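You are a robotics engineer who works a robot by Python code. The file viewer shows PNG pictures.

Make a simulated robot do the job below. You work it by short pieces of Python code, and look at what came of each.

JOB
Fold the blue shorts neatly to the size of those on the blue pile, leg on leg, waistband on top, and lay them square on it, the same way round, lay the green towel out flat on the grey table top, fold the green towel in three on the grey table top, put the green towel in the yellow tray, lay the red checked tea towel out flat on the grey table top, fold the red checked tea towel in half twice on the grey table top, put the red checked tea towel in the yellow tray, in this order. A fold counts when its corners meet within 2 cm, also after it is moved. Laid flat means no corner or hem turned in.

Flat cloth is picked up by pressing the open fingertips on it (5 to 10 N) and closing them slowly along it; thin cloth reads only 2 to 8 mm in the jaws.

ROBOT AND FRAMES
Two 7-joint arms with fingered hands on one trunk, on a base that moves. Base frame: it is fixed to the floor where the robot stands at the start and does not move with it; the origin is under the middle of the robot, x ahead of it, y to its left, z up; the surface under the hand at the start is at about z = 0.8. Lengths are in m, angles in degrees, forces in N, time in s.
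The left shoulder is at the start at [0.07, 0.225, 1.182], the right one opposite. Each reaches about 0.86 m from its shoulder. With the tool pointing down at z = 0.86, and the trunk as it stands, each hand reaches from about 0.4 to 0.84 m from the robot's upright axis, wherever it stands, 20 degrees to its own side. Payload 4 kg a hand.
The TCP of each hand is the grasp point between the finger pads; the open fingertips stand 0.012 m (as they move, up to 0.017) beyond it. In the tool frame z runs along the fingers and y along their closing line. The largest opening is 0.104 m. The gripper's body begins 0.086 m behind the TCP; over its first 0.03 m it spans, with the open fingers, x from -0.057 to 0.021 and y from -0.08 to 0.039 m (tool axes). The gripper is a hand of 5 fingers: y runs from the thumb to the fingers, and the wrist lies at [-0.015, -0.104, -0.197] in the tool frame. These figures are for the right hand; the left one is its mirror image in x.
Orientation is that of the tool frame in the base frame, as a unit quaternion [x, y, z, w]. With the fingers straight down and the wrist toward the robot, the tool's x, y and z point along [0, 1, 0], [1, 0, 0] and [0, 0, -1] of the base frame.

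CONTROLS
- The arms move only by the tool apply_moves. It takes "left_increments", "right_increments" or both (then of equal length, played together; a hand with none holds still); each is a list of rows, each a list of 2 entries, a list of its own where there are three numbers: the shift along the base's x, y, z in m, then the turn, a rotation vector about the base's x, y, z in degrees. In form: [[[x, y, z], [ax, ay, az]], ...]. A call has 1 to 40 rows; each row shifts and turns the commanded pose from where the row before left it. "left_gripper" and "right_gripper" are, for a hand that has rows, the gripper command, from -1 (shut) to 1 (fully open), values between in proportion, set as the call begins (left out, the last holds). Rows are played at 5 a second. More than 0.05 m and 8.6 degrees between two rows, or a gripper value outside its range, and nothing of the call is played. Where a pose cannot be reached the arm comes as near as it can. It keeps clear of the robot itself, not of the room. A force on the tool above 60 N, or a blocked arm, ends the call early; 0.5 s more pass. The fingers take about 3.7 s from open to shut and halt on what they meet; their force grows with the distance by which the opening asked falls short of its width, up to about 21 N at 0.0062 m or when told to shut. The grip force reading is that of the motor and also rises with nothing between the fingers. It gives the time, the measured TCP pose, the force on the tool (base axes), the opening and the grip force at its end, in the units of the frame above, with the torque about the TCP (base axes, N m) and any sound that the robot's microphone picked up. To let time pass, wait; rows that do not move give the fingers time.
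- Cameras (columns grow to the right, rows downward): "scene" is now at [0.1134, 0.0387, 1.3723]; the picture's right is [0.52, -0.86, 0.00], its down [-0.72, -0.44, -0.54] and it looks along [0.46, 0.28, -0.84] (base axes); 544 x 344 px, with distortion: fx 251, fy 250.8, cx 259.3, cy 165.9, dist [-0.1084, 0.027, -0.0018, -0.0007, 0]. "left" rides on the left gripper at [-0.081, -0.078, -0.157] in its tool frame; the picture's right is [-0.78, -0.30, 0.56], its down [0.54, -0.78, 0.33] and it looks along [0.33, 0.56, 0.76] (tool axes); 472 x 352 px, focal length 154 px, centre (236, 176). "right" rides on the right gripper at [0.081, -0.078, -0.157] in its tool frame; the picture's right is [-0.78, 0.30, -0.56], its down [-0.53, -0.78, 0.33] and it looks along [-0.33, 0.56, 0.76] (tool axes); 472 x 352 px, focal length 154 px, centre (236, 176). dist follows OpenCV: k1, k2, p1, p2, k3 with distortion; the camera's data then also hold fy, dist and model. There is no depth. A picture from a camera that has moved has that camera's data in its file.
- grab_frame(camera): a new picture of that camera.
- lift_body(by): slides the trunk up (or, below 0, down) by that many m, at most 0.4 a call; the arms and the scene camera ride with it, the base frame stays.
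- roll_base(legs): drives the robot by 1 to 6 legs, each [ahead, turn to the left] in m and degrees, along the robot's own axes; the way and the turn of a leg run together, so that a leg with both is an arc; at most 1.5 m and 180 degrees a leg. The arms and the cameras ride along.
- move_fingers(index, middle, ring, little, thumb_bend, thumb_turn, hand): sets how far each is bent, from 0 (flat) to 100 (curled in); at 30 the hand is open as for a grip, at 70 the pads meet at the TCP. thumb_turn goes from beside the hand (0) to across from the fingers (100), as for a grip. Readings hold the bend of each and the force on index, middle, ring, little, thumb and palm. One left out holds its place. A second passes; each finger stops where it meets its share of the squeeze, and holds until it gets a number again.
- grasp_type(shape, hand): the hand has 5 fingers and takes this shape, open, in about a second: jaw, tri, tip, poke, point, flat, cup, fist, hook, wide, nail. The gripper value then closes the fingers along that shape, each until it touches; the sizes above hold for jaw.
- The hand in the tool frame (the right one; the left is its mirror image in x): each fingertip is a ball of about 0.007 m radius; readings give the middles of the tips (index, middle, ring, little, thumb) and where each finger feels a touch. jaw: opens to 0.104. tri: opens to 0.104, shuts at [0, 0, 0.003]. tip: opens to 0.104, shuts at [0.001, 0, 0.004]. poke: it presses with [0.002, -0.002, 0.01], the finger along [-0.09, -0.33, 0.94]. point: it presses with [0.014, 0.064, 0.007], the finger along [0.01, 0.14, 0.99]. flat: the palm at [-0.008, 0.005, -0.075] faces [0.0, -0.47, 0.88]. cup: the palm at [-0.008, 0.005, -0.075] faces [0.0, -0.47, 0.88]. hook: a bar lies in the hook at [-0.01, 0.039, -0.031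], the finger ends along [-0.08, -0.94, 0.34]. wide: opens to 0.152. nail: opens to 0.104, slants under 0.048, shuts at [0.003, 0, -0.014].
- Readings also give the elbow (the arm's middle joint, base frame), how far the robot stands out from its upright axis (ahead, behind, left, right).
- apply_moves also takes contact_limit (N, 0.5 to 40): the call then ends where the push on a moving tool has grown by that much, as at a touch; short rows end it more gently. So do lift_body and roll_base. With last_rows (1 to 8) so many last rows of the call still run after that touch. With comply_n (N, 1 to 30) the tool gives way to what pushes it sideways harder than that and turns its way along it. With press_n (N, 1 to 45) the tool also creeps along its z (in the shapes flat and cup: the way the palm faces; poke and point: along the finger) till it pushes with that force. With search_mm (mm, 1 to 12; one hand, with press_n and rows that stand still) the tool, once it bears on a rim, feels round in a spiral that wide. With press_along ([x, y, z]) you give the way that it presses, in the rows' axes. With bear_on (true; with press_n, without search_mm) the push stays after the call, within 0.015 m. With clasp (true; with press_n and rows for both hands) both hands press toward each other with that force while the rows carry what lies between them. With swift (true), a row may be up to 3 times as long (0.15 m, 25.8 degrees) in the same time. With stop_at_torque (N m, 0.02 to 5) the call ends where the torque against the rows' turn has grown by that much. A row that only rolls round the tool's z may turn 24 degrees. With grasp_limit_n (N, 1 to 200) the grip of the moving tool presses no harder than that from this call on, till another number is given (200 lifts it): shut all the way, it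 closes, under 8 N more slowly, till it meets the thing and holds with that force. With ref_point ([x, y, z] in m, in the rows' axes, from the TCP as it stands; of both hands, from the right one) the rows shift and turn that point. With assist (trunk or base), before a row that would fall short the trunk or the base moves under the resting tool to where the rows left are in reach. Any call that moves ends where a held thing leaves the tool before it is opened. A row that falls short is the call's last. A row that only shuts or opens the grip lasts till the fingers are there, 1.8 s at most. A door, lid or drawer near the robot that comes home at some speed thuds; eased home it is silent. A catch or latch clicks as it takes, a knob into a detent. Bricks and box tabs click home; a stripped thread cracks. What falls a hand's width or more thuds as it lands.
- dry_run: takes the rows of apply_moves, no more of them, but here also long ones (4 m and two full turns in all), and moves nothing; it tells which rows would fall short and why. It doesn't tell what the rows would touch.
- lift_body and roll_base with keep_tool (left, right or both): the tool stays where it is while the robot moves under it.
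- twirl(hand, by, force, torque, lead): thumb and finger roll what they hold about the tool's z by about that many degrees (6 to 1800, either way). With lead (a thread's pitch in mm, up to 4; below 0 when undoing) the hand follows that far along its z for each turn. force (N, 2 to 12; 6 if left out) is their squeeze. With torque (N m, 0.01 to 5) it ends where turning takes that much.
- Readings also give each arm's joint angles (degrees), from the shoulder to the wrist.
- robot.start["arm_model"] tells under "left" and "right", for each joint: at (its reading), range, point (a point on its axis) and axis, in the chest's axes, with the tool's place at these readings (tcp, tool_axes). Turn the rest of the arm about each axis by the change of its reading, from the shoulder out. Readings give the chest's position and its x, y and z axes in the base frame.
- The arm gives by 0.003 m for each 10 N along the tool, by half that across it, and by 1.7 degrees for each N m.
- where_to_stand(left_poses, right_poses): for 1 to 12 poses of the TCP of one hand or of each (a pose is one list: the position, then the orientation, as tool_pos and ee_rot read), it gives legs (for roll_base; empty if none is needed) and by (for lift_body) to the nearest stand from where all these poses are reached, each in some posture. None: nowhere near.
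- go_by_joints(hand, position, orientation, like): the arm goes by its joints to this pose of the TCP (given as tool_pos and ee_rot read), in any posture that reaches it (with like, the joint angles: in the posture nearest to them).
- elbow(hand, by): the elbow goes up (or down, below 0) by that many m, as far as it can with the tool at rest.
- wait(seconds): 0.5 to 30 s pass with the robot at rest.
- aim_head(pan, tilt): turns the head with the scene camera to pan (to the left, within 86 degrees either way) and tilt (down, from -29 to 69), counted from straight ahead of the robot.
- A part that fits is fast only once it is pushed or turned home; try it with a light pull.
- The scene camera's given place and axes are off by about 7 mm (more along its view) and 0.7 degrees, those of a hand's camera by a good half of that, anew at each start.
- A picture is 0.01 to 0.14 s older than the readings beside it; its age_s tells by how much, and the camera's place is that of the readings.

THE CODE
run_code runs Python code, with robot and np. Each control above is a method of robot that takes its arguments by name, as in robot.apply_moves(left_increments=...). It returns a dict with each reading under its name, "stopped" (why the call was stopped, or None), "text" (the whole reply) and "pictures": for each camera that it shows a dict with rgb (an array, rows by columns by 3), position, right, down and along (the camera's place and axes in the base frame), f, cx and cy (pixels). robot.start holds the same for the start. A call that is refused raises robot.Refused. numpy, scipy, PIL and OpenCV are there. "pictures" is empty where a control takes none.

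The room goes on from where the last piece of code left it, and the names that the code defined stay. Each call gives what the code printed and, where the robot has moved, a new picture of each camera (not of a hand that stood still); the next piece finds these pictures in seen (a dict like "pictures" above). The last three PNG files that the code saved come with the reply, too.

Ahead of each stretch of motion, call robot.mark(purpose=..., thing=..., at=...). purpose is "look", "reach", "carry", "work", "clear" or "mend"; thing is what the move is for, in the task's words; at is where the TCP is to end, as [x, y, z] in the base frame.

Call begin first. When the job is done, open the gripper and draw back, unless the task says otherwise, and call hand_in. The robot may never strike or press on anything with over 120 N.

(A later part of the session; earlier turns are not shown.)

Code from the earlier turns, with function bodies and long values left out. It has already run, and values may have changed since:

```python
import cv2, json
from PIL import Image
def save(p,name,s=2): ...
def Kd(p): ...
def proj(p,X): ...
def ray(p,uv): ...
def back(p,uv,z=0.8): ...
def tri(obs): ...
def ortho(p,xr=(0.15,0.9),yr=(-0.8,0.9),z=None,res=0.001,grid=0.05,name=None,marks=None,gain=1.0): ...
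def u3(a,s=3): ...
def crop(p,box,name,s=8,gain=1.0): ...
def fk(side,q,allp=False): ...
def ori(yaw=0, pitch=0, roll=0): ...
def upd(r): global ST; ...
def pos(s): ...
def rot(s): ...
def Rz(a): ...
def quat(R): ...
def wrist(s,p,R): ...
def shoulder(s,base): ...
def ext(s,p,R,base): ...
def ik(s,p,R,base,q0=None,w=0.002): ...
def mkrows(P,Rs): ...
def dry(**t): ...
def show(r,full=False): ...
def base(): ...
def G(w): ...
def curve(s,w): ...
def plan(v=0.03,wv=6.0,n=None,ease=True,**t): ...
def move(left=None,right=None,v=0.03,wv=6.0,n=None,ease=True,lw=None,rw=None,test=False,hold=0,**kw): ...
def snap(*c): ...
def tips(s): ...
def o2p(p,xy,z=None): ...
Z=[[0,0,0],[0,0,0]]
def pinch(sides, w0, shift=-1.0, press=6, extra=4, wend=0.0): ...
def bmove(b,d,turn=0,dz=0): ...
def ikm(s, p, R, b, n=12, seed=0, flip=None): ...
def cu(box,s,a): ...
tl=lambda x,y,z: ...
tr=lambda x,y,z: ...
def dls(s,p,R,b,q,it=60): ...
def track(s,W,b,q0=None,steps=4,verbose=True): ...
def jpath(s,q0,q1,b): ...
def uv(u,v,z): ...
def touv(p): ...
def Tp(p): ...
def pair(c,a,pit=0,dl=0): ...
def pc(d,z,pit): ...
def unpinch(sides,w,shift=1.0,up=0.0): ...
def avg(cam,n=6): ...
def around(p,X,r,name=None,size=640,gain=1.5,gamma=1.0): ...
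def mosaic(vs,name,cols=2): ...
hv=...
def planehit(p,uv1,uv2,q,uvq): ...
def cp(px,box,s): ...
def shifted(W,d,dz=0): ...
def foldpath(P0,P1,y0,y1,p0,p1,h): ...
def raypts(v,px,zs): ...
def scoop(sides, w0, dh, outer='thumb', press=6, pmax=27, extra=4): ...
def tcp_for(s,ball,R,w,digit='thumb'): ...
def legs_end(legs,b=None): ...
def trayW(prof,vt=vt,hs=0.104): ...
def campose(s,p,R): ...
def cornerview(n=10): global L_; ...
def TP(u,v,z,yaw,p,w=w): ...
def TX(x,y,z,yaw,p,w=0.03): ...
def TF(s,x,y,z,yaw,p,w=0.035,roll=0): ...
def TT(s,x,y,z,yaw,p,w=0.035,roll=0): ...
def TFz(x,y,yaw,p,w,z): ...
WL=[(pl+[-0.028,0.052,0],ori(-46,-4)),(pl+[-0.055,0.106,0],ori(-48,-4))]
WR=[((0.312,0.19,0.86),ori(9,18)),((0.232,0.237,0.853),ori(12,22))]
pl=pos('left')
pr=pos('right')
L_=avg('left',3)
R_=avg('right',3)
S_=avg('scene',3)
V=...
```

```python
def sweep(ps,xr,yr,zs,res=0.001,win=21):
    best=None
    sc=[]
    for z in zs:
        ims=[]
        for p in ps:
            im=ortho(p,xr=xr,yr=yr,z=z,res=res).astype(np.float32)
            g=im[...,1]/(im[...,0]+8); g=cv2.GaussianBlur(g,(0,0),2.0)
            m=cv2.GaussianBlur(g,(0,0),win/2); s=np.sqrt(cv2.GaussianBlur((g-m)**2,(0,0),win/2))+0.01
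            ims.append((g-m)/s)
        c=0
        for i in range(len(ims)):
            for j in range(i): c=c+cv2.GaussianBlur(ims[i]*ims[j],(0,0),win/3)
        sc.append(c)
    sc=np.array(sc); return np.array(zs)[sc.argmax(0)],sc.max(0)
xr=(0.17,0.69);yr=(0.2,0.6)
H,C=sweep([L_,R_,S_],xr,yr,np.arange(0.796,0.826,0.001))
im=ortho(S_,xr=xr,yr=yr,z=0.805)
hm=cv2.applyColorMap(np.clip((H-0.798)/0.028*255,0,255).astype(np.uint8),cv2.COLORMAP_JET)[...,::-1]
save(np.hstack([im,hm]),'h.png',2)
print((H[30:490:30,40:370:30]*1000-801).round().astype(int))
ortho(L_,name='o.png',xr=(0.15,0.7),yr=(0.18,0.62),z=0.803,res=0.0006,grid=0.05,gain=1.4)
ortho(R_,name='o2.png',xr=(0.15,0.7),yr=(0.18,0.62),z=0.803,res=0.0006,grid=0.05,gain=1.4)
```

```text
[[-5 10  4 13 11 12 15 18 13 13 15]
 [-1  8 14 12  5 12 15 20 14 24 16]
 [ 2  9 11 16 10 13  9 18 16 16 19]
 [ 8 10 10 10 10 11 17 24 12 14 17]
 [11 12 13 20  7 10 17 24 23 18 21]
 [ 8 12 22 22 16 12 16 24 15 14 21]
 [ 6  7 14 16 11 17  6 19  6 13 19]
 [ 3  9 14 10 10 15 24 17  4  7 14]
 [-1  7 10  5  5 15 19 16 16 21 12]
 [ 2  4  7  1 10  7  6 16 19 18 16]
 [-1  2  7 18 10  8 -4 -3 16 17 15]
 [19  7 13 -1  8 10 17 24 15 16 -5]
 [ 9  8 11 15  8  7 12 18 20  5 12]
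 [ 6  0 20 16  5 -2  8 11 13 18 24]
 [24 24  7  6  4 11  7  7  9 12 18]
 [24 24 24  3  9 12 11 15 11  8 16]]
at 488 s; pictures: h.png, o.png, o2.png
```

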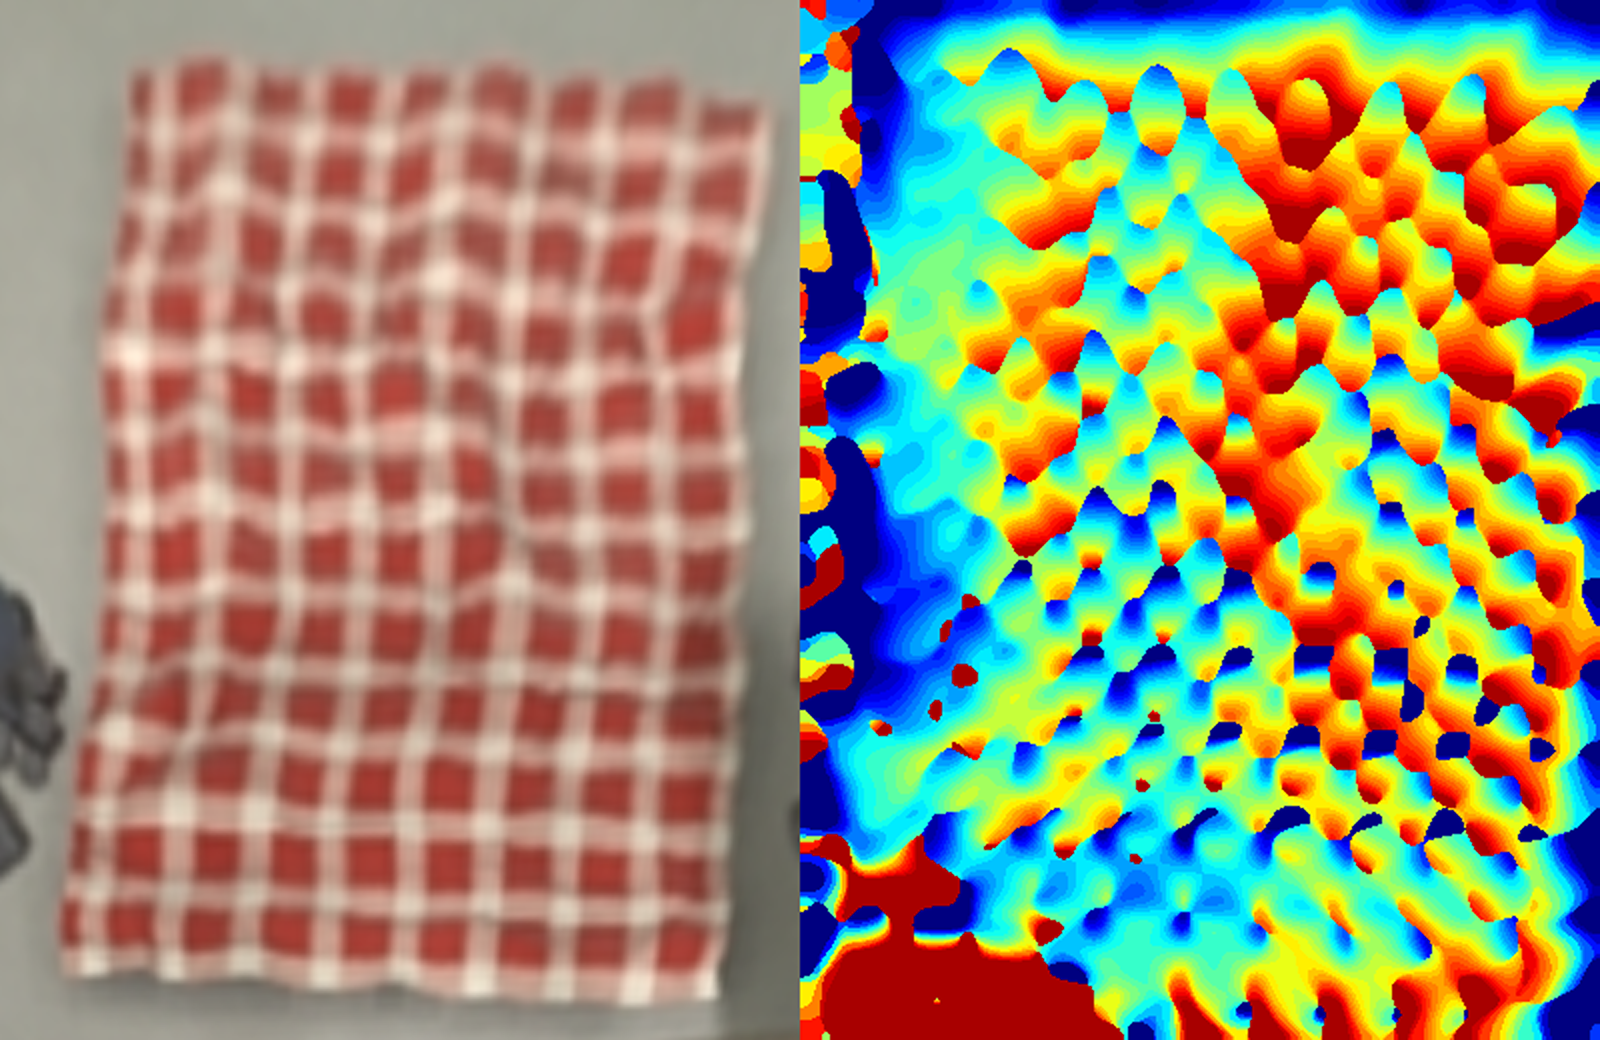

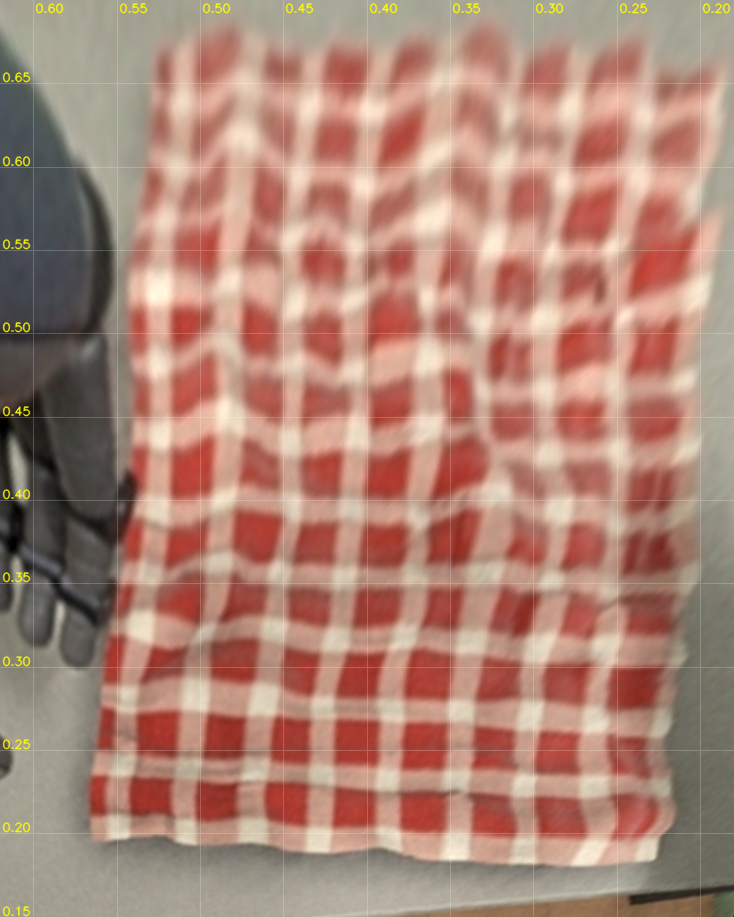

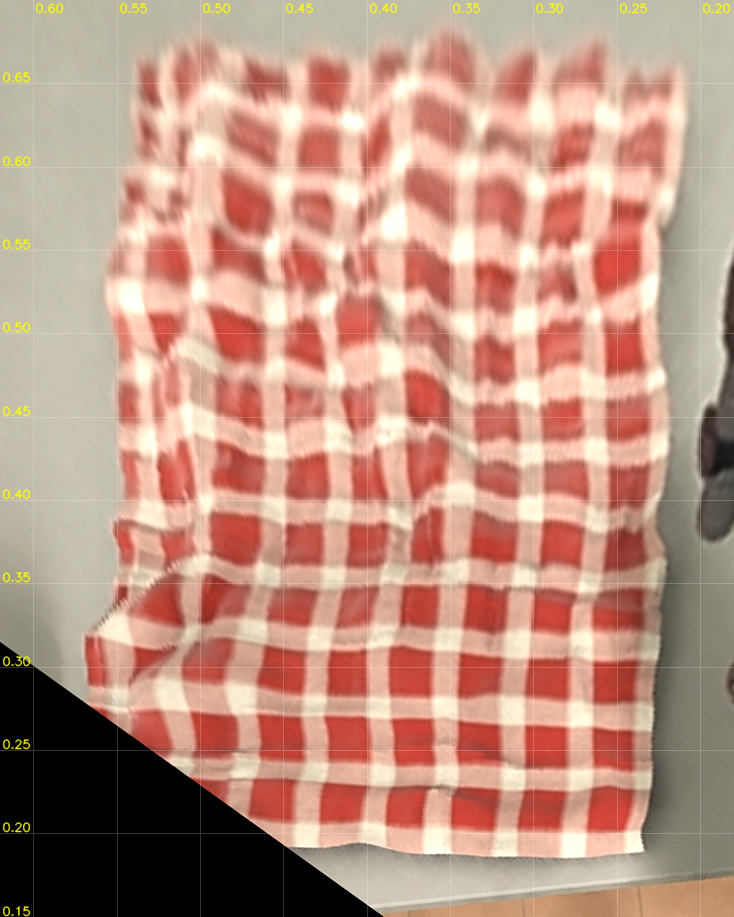

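```python
b=base()
hd=-3.2; e=np.array([np.cos(np.radians(hd)),np.sin(np.radians(hd)),0]); nrm=np.array([-e[1],e[0],0])
FL=np.array([0.658,0.535,0]);FR=np.array([0.640,0.216,0]);NL=np.array([0.197,0.566,0]);NR=np.array([0.187,0.238,0])
PL=FL-0.015*e-0.018*nrm+[0,0,0.817]; PR=FR-0.015*e+0.018*nrm+[0,0,0.817]
EL=NL+0.025*e-0.018*nrm+[0,0,0.828]; ER=NR+0.025*e+0.018*nrm+[0,0,0.828]
for d,dz in [(0.13,-0.12),(0.15,-0.08),(0.12,-0.15)]:
    bb=bmove(b,d,0,dz); print(d,dz,np.round(bb,3))
    for s,P,E in (('left',PL,EL),('right',PR,ER)):
        W=[(P,ori(hd,0))]+foldpath(P,E,hd,hd,0,36,0.15)
        track(s,[W[0],W[2],W[-1]],bb,steps=8)
```

```text
0.13 -0.12 [-0.137  0.459 -3.8    1.171]
   left [0.64 0.52 0.82] [ 67   3 -55  31  33 -52  29] err 0.000/0.000 ext 0.63 elbow [0.26 0.66 1.05]
   left [0.43 0.53 0.97] [ 53  34 -56 121  16 -92  62] err 0.000/0.000 ext 0.35 elbow [0.19 0.83 1.01]
   left [0.22 0.55 0.83] [ 14  43 -86 136 -56 -90  86] err 0.000/0.000 ext 0.28 elbow [0.03 0.88 0.92]
   right [0.63 0.23 0.82] [ 59   0 -13  35   7 -56   8] err 0.000/0.000 ext 0.62 elbow [0.21 0.21 1.02]
   right [0.42 0.24 0.97] [ 27  12 -14 123   4 -92  17] err 0.000/0.000 ext 0.34 elbow [0.08 0.16 0.89]
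   right [0.21 0.25 0.83] [-42  12 -13 139 -37 -28  39] err 0.000/0.000 ext 0.26 elbow [-0.29  0.18  0.92]
0.15 -0.08 [-0.117  0.457 -3.8    1.211]
   left [0.64 0.52 0.82] [ 61   6 -56  37  30 -51  34] err 0.000/0.000 ext 0.62 elbow [0.26 0.67 1.06]
   left [0.43 0.53 0.97] [ 46  35 -57 124  10 -90  63] err 0.000/0.000 ext 0.34 elbow [0.19 0.84 1.02]
   left [0.22 0.55 0.83] [  6  42 -84 130 -63 -85  90] err 0.000/0.000 ext 0.31 elbow [0.01 0.88 0.96]
   right [0.63 0.23 0.82] [ 52   1 -13  40   5 -55   8] err 0.000/0.000 ext 0.62 elbow [0.21 0.21 1.03]
   right [0.42 0.24 0.97] [ 18  12 -14 125   1 -86  17] err 0.000/0.000 ext 0.33 elbow [0.05 0.16 0.91]
   right [0.21 0.25 0.83] [-48   5  -9 132 -40 -15  39] err 0.000/0.000 ext 0.30 elbow [-0.29  0.22  0.98]
0.12 -0.15 [-0.147  0.459 -3.8    1.141]
   left [0.64 0.52 0.82] [ 70   2 -55  29  35 -54  27] err 0.000/0.000 ext 0.63 elbow [0.25 0.65 1.04]
   left [0.43 0.53 0.97] [ 58  33 -56 120  21 -93  61] err 0.000/0.000 ext 0.36 elbow [0.2  0.83 1.  ]
   left [0.22 0.55 0.83] [ 20  43 -88 141 -51 -94  83] err 0.000/0.000 ext 0.25 elbow [0.04 0.88 0.9 ]
   right [0.63 0.23 0.82] [ 63   0 -13  32   7 -58   7] err 0.000/0.000 ext 0.63 elbow [0.21 0.21 1.01]
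   right [0.42 0.24 0.97] [ 32  12 -14 121   6 -96  18] err 0.000/0.000 ext 0.35 elbow [0.09 0.16 0.88]
   right [0.21 0.25 0.83] [-38  17 -15 143 -34 -37  39] err 0.004/0.017 ext 0.24 elbow [-0.28  0.15  0.88]
at 488 s; pictures: none, as the robot has not moved
```

```python
robot.mark(purpose='reach',thing='red checked tea towel',at=[0.642,0.518,0.85])
show(robot.roll_base(legs=[[0.215,0]]))
WL=[((0.56,0.53,0.89),ori(-10,0.5)),(PL+[0,0,0.033],ori(-4,0.5))]
WR=[((0.56,0.225,0.89),ori(0,3)),(PR+[0,0,0.033],ori(-2,0.5))]
t=move(left=WL,right=WR,test=True)
if 'every row' in t:
    move(left=WL,right=WR,v=0.028)
L_=avg('left',4); R_=avg('right',4); S_=avg('scene',2)
a=ortho(L_,name='a.png',xr=(0.58,0.71),yr=(0.46,0.59),z=0.804,res=0.0002,grid=0.01,gain=1.6,marks=tips('left'))
b_=ortho(R_,name='b.png',xr=(0.56,0.69),yr=(0.17,0.30),z=0.804,res=0.0002,grid=0.01,gain=1.6,marks=tips('right'))
Image.fromarray(np.hstack([np.array(Image.open('a.png'))[:650,:650],np.array(Image.open('b.png'))[:650,:650]])).save('ab.png')
print(np.round(tips('left'),4));print(np.round(tips('right'),4))
```

```text
t=489.7 stop=None base=[-0.0541, 0.4562, -3.8] chest z=1.291
 left p=[0.4332 0.5627 0.9015] F=[2.3, 0.8, 1.2] w=0.0354 g=0.0 ff=[0.0, 0.0, 0.0, 0.0, 0.0, 0.0] q=[ 34  47 -59 115  33 -61  35] el=[0.188, 0.892, 1.101]
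 right p=[0.4628 0.2036 0.905 ] F=[0.0, 0.7, -0.2] w=0.0359 g=0.0 ff=[0.0, 0.0, 0.0, 0.1, 0.1, 0.0] q=[  4  16  -5 111  20 -63  -3] el=[0.03, 0.134, 0.975]
10 rows: every row is in reach
t=492.1 stop=None base=[-0.0541, 0.4562, -3.8] chest z=1.291
 left p=[0.6404 0.5183 0.8509] F=[0.4, 1.0, 1.9] w=0.0354 g=0.1 ff=[0.0, 0.0, 0.1, 0.0, 0.0, 0.1] q=[ 49  14 -56  59  22 -55  43] el=[0.285, 0.72, 1.088]
 right p=[0.6248 0.2347 0.8514] F=[0.2, 0.3, -0.1] w=0.0359 g=0.0 ff=[0.0, 0.0, 0.0, 0.0, 0.0, 0.0] q=[ 40  11 -28  60  14 -57  20] el=[0.214, 0.156, 1.051]
 left joints allow a turn about the tool's z of: [60.0, -60.0] | right joints allow a turn about the tool's z of: [70.0, -60.0]
[[0.6648 0.51   0.8472]
 [0.665  0.5274 0.8474]
 [0.6675 0.5424 0.8519]
 [0.671  0.5588 0.863 ]
 [0.6154 0.52   0.848 ]]
[[0.6488 0.2401 0.8474]
 [0.6495 0.2229 0.8477]
 [0.6492 0.2058 0.8514]
 [0.6499 0.1922 0.8642]
 [0.5986 0.2364 0.8481]]
at 492 s; pictures: scene, right, left, a.png, b.png, ab.png
```

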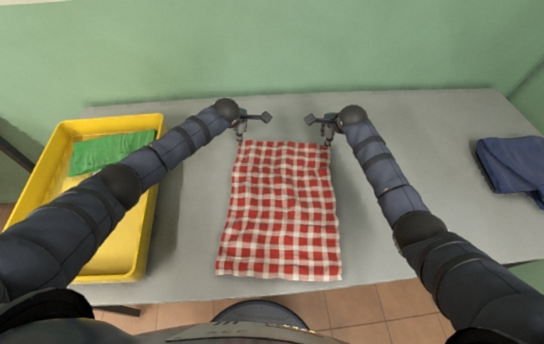

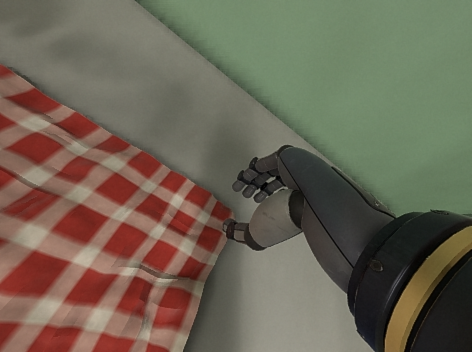

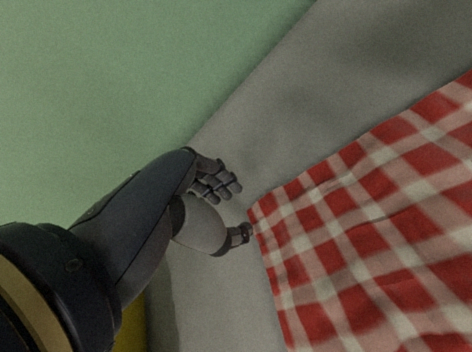

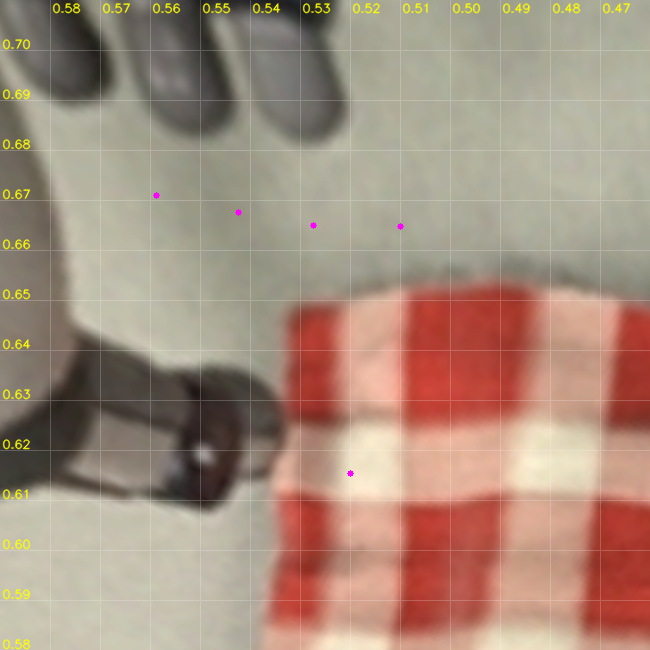

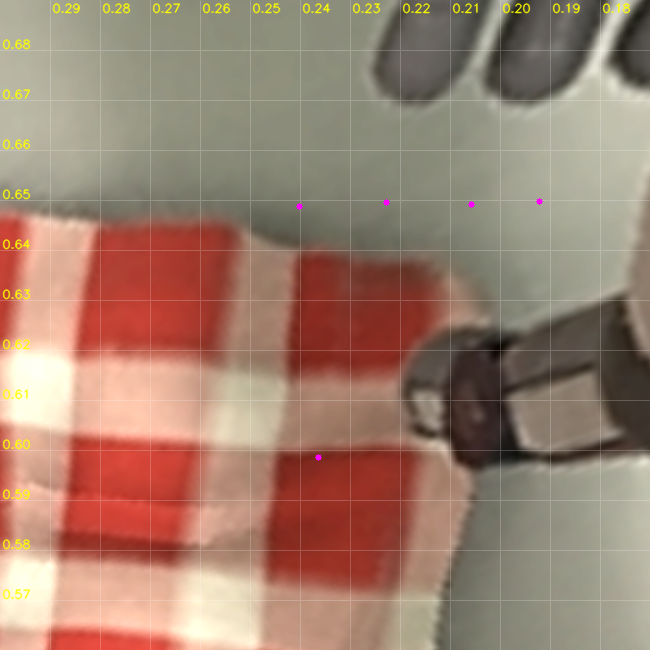

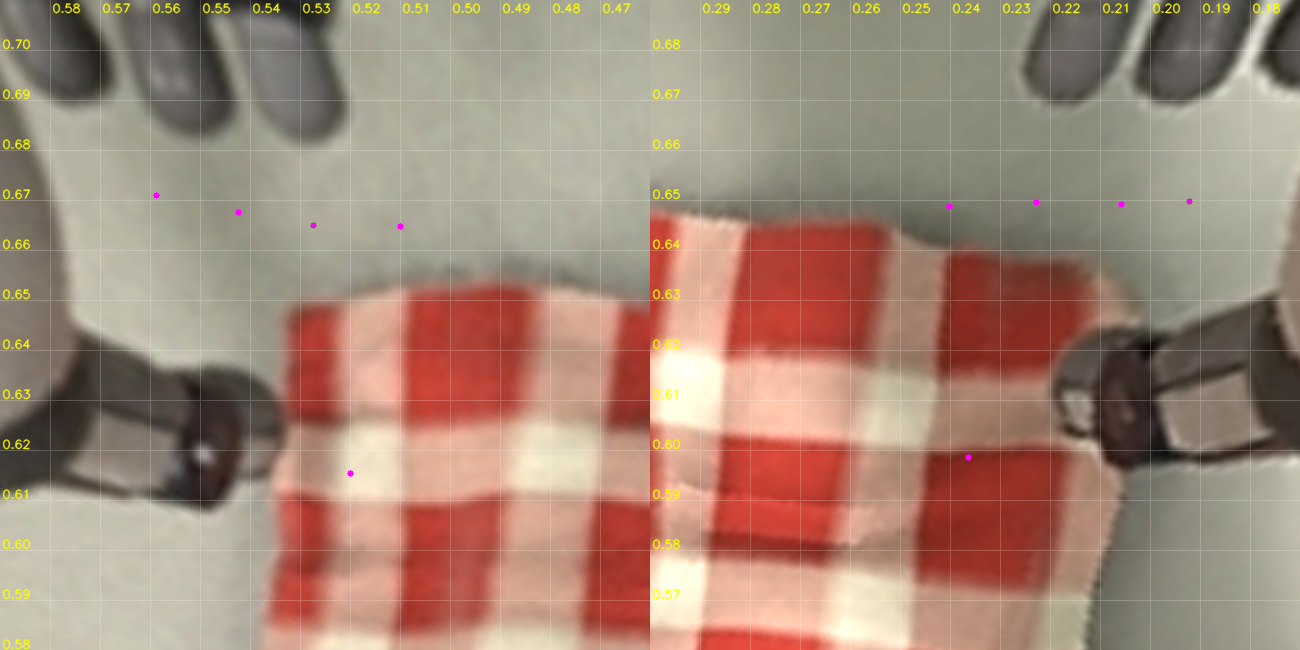

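```python
X=(0.62,0.225,0.81)
V=[around(R_,X,0.05,size=600,gain=1.8),around(L_,X,0.06,size=600,gain=1.8),around(S_,X,0.06,size=600,gain=1.3),around(R_,(0.62,0.5,0.81),0.08,size=600,gain=1.8)]
mosaic(V,'m1.png')
ortho(S_,name='o2.png',xr=(0.1,0.8),yr=(0.05,0.75),z=0.803,res=0.0008,grid=0.05)
```

```text
at 492 s; pictures: m1.png, o2.png
```

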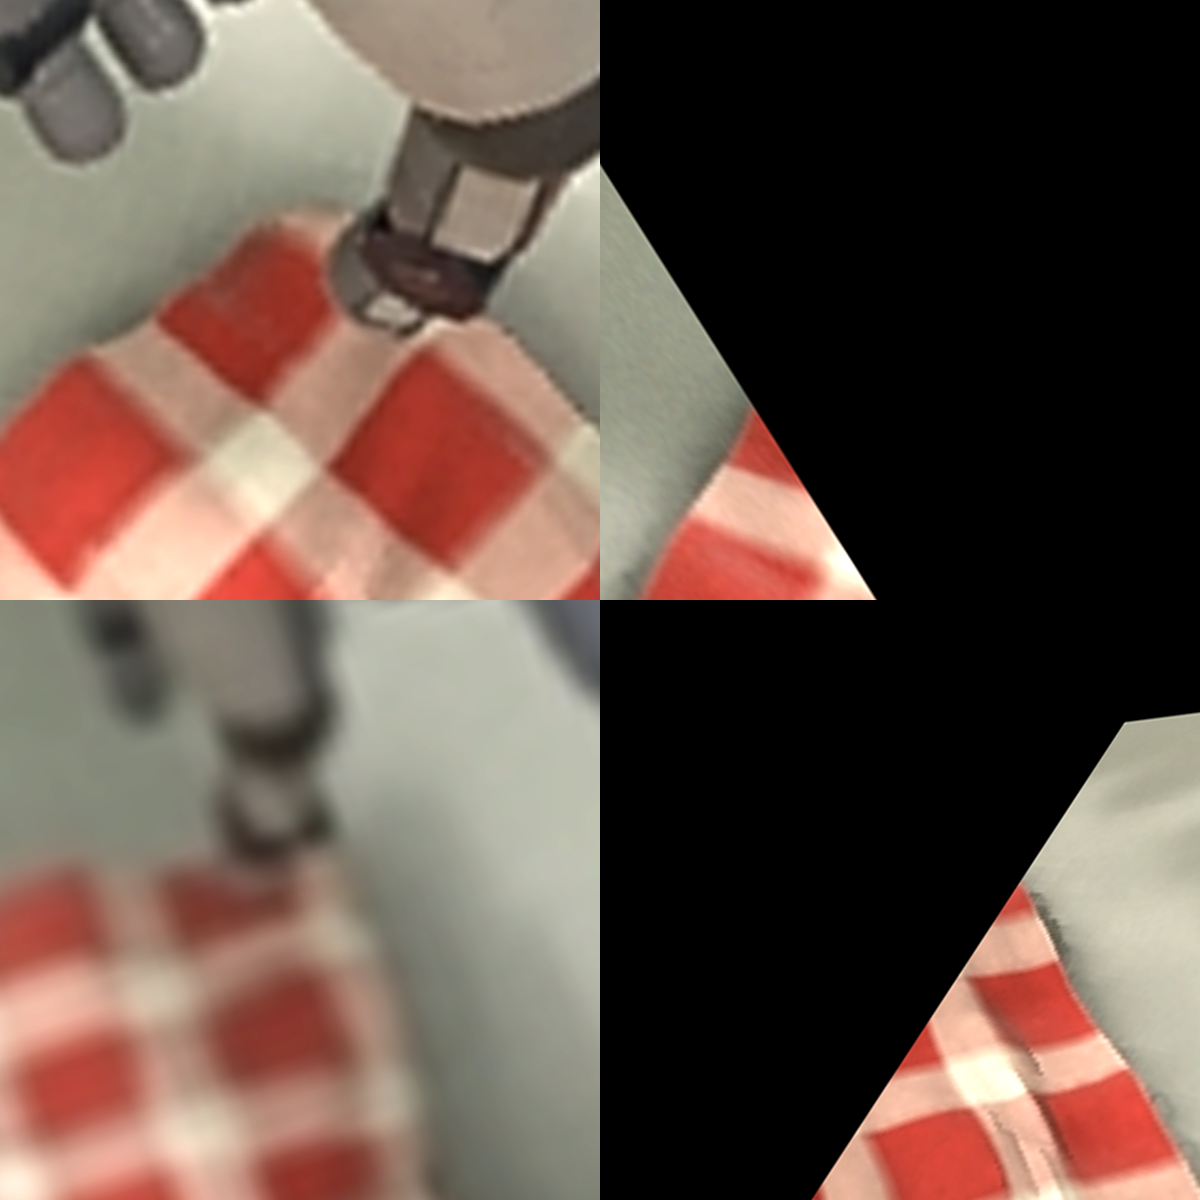

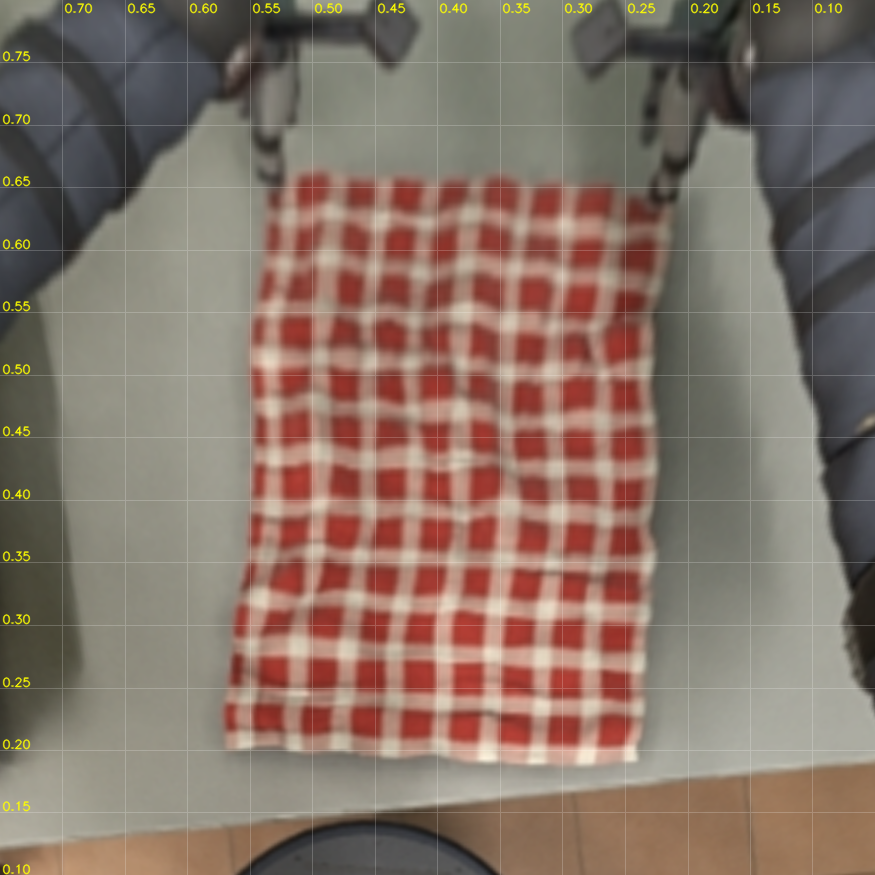

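```python
pl=pos('left');pr=pos('right')
TL=np.array([pl[0]-0.0035,pl[1]-0.003,0.8145]);TR=np.array([pr[0]-0.001,pr[1]-0.006,0.8145])
robot.mark(purpose='reach',thing='red checked tea towel',at=np.round(TL,3).tolist())
move(left=[(TL,ori(-4,0.3))],right=[(TR,ori(-3,0.3))],v=0.009)
show(robot.apply_moves(left_increments=[Z]*4,right_increments=[Z]*4,press_n=9))
print(np.round(tips('left'),4));print(np.round(tips('right'),4))
robot.mark(purpose='work',thing='red checked tea towel',at=np.round(TL,3).tolist())
pinch(['left','right'],0.035,shift=-1.0,press=9)
hv(0.05)
```

```text
t=493.7 stop=None base=[-0.0541, 0.4562, -3.8] chest z=1.291
 left p=[0.6376 0.5146 0.8144] F=[0.4, 1.2, 1.9] w=0.0354 g=0.0 ff=[0.0, 0.0, 0.0, 0.1, 0.0, 0.0] q=[ 48  12 -57  52  19 -50  44] el=[0.28, 0.705, 1.079]
 right p=[0.624  0.2283 0.8135] F=[1.3, 1.0, -0.6] w=0.0359 g=0.1 ff=[0.1, 0.0, 0.1, 0.0, 0.0, 0.0] q=[ 39  10 -28  53  13 -50  19] el=[0.215, 0.164, 1.05]
 left joints allow a turn about the tool's z of: [50.0, -50.0] | right joints allow a turn about the tool's z of: [60.0, -50.0]
t=495.0 stop=None base=[-0.0542, 0.4562, -3.8] chest z=1.291
 left p=[0.6371 0.5145 0.8128] F=[1.0, 1.5, 9.2] w=0.0346 g=0.0 ff=[0.1, 0.0, 0.0, 0.0, 0.1, 0.0] q=[ 48  11 -57  51  20 -49  43] el=[0.281, 0.702, 1.079]
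 right p=[0.6244 0.2291 0.8118] F=[0.7, -0.2, 9.5] w=0.0348 g=0.1 ff=[0.0, 0.1, 0.0, 0.0, 0.0, 0.0] q=[ 40   9 -28  51  13 -49  19] el=[0.218, 0.166, 1.052]
 left joints allow a turn about the tool's z of: [50.0, -50.0] | right joints allow a turn about the tool's z of: [60.0, -40.0]
[[0.6615 0.5062 0.8092]
 [0.6617 0.5236 0.8093]
 [0.6642 0.5386 0.8138]
 [0.6677 0.555  0.8249]
 [0.6121 0.5162 0.8098]]
[[0.6484 0.2342 0.8077]
 [0.6489 0.2169 0.8078]
 [0.6483 0.1998 0.8114]
 [0.6489 0.1861 0.824 ]
 [0.5986 0.2293 0.8097]]
t=497.5 stop=None base=[-0.0541, 0.4562, -3.8] chest z=1.291
 left p=[0.6222 0.5155 0.8125] F=[1.6, 1.4, 5.6] w=0.0000 g=20.5 ff=[0.0, 0.0, 0.0, 0.1, 0.1, 0.0] q=[ 45  13 -57  57  18 -52  46] el=[0.271, 0.715, 1.07]
 right p=[0.61   0.2308 0.812 ] F=[0.0, 1.3, 7.6] w=0.0000 g=20.7 ff=[0.1, 0.0, 0.0, 0.1, 0.1, 0.0] q=[ 36  10 -28  57  12 -52  20] el=[0.202, 0.159, 1.04]
 left joints allow a turn about the tool's z of: [60.0, -60.0] | right joints allow a turn about the tool's z of: [60.0, -50.0]
at 498 s; pictures: scene, right, left, m1.png
```

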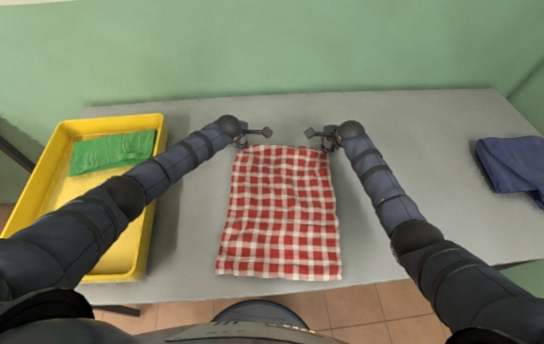

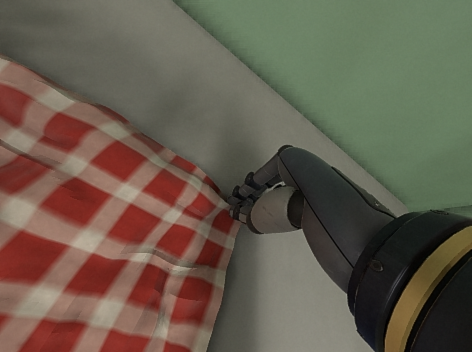

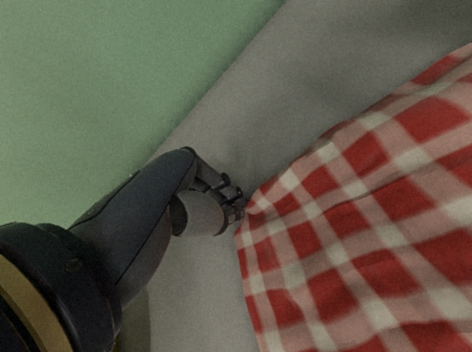

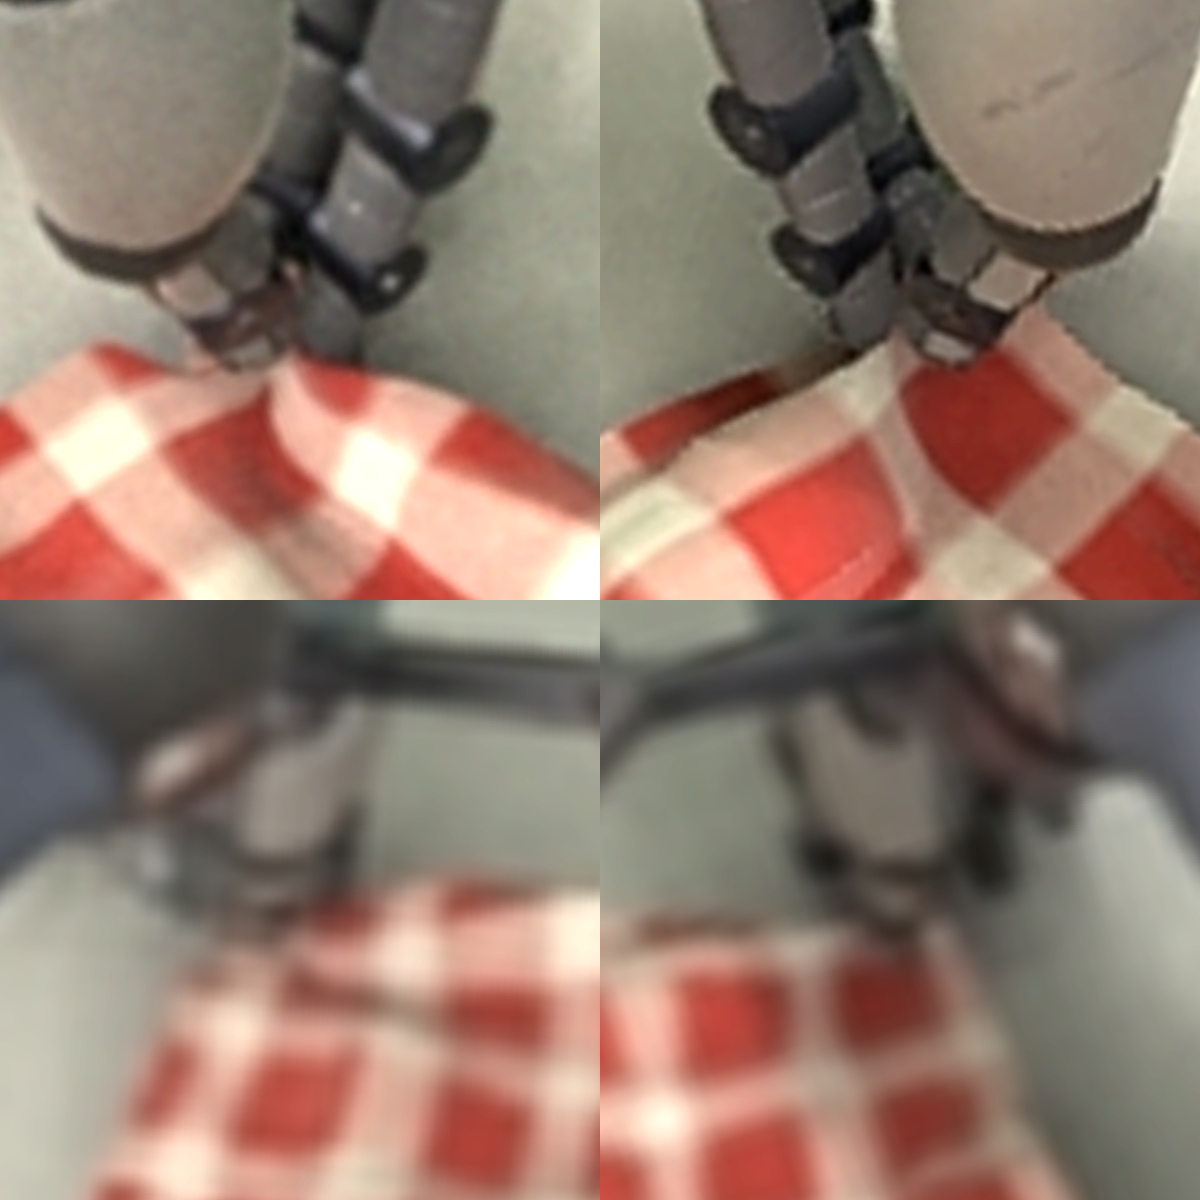

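```python
pl=pos('left');pr=pos('right'); PL0,PR0=pl.copy(),pr.copy()
robot.mark(purpose='work',thing='red checked tea towel',at=[0.22,0.548,0.828])
move(left=[(pl+[-0.003,0.002,0.018],None),(pl+[-0.022,0.0065,0.055],ori(-4,3))],right=[(pr+[-0.003,-0.001,0.018],None),(pr+[-0.022,-0.004,0.055],ori(-3,3))],v=0.013,hold=1)
hv(0.06)
```

```text
t=499.7 stop=None base=[-0.0541, 0.4562, -3.8] chest z=1.291
 left p=[0.6007 0.5218 0.8643] F=[1.0, -1.1, 1.3] w=0.0000 g=21.1 ff=[0.0, 0.0, 0.2, 0.0, 0.0, 0.0] q=[ 43  20 -55  75  17 -62  48] el=[0.26, 0.754, 1.069]
 right p=[0.5868 0.2266 0.8614] F=[0.6, 3.7, -0.1] w=0.0000 g=21.0 ff=[0.0, 0.0, 0.0, 0.1, 0.0, 0.1] q=[ 32  15 -27  75  12 -62  23] el=[0.175, 0.135, 1.027]
 left joints allow a turn about the tool's z of: [90.0, -90.0] | right joints allow a turn about the tool's z of: [90.0, -80.0]
at 500 s; pictures: scene, right, left, m1.png
```

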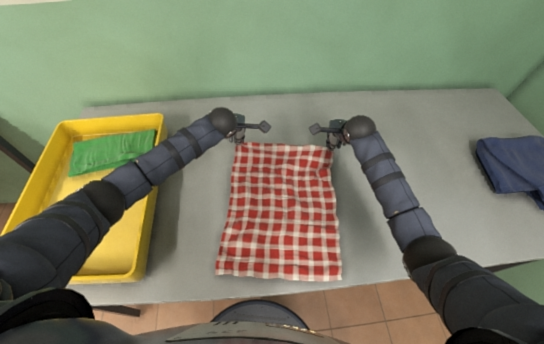

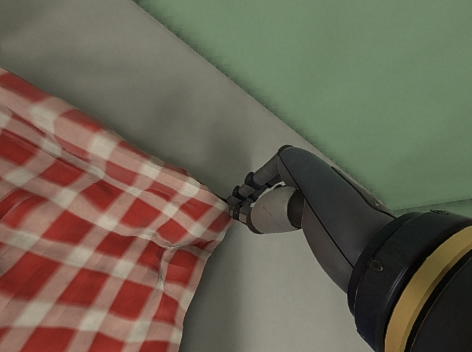

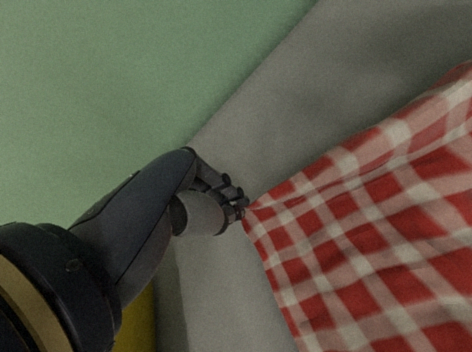

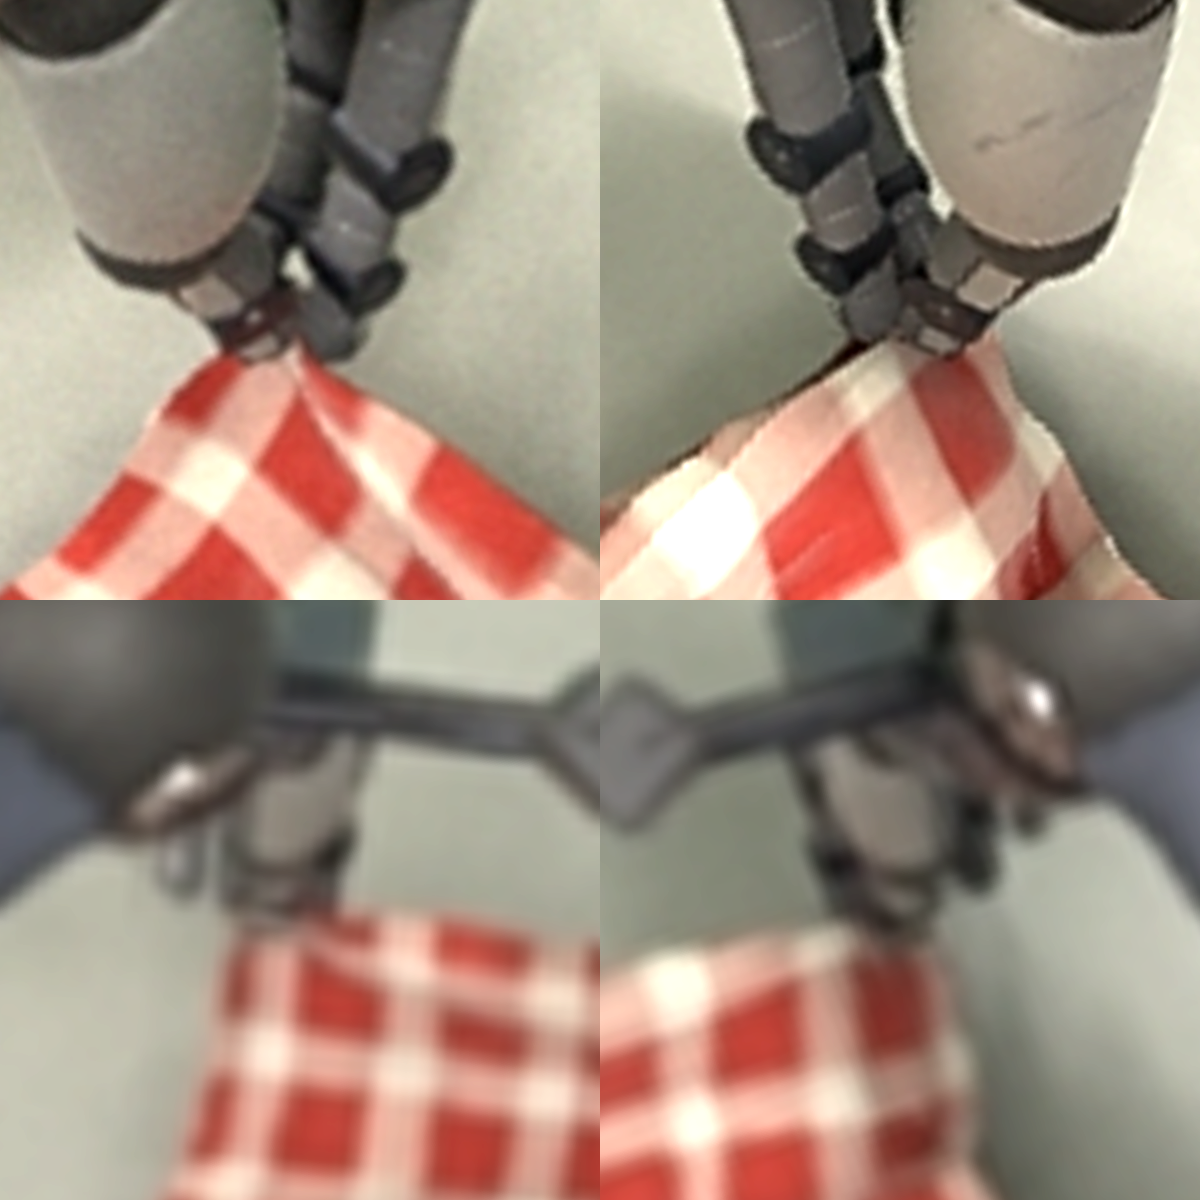

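```python
pl=pos('left');pr=pos('right')
robot.mark(purpose='work',thing='red checked tea towel',at=[0.22,0.551,0.828])
dLR=np.array([-0.0125,-0.2945,0])
def both(pts):
    return dict(left=[(np.array(p[:3]),ori(-3.5,p[3])) for p in pts],right=[(np.array(p[:3])+dLR,ori(-2.5,p[3])) for p in pts])
move(**both([(0.565,0.525,0.907,7),(0.515,0.529,0.937,12)]),v=0.02)
show(robot.roll_base(legs=[[-0.16,0]]))
hv(0.07)
ortho(S_,name='o2.png',xr=(0.1,0.7),yr=(0.1,0.7),z=0.803,res=0.0007,grid=0.05)
```

```text
t=501.8 stop=None base=[-0.0541, 0.4562, -3.8] chest z=1.291
 left p=[0.5147 0.5294 0.9368] F=[2.2, -3.6, 0.3] w=0.0000 g=21.5 ff=[0.0, 0.1, 0.1, 0.0, 0.0, 0.1] q=[ 34  31 -55 108   5 -75  59] el=[0.213, 0.816, 1.058]
 right p=[0.503  0.2339 0.9369] F=[0.0, 3.3, -0.5] w=0.0000 g=21.1 ff=[0.1, 0.0, 0.0, 0.0, 0.0, 0.0] q=[ 17  22 -24 109   5 -70  29] el=[0.095, 0.1, 1.001]
 left joints allow a turn about the tool's z of: [230.0, -80.0] | right joints allow a turn about the tool's z of: [70.0, -220.0]
t=503.8 stop=None base=[-0.2131, 0.4634, -4.3] chest z=1.291
 left p=[0.3584 0.5387 0.9363] F=[-0.1, -1.6, 1.9] w=0.0000 g=21.9 ff=[0.1, 0.1, 0.0, 0.1, 0.1, 0.0] q=[ 34  31 -55 108   5 -75  59] el=[0.057, 0.826, 1.057]
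 right p=[0.3463 0.2435 0.9366] F=[0.8, 2.5, -0.5] w=0.0000 g=20.9 ff=[0.1, 0.0, 0.0, 0.0, 0.0, 0.0] q=[ 17  22 -24 109   5 -70  29] el=[-0.063, 0.111, 1.001]
at 504 s; pictures: scene, right, left, m1.png, o2.png
```

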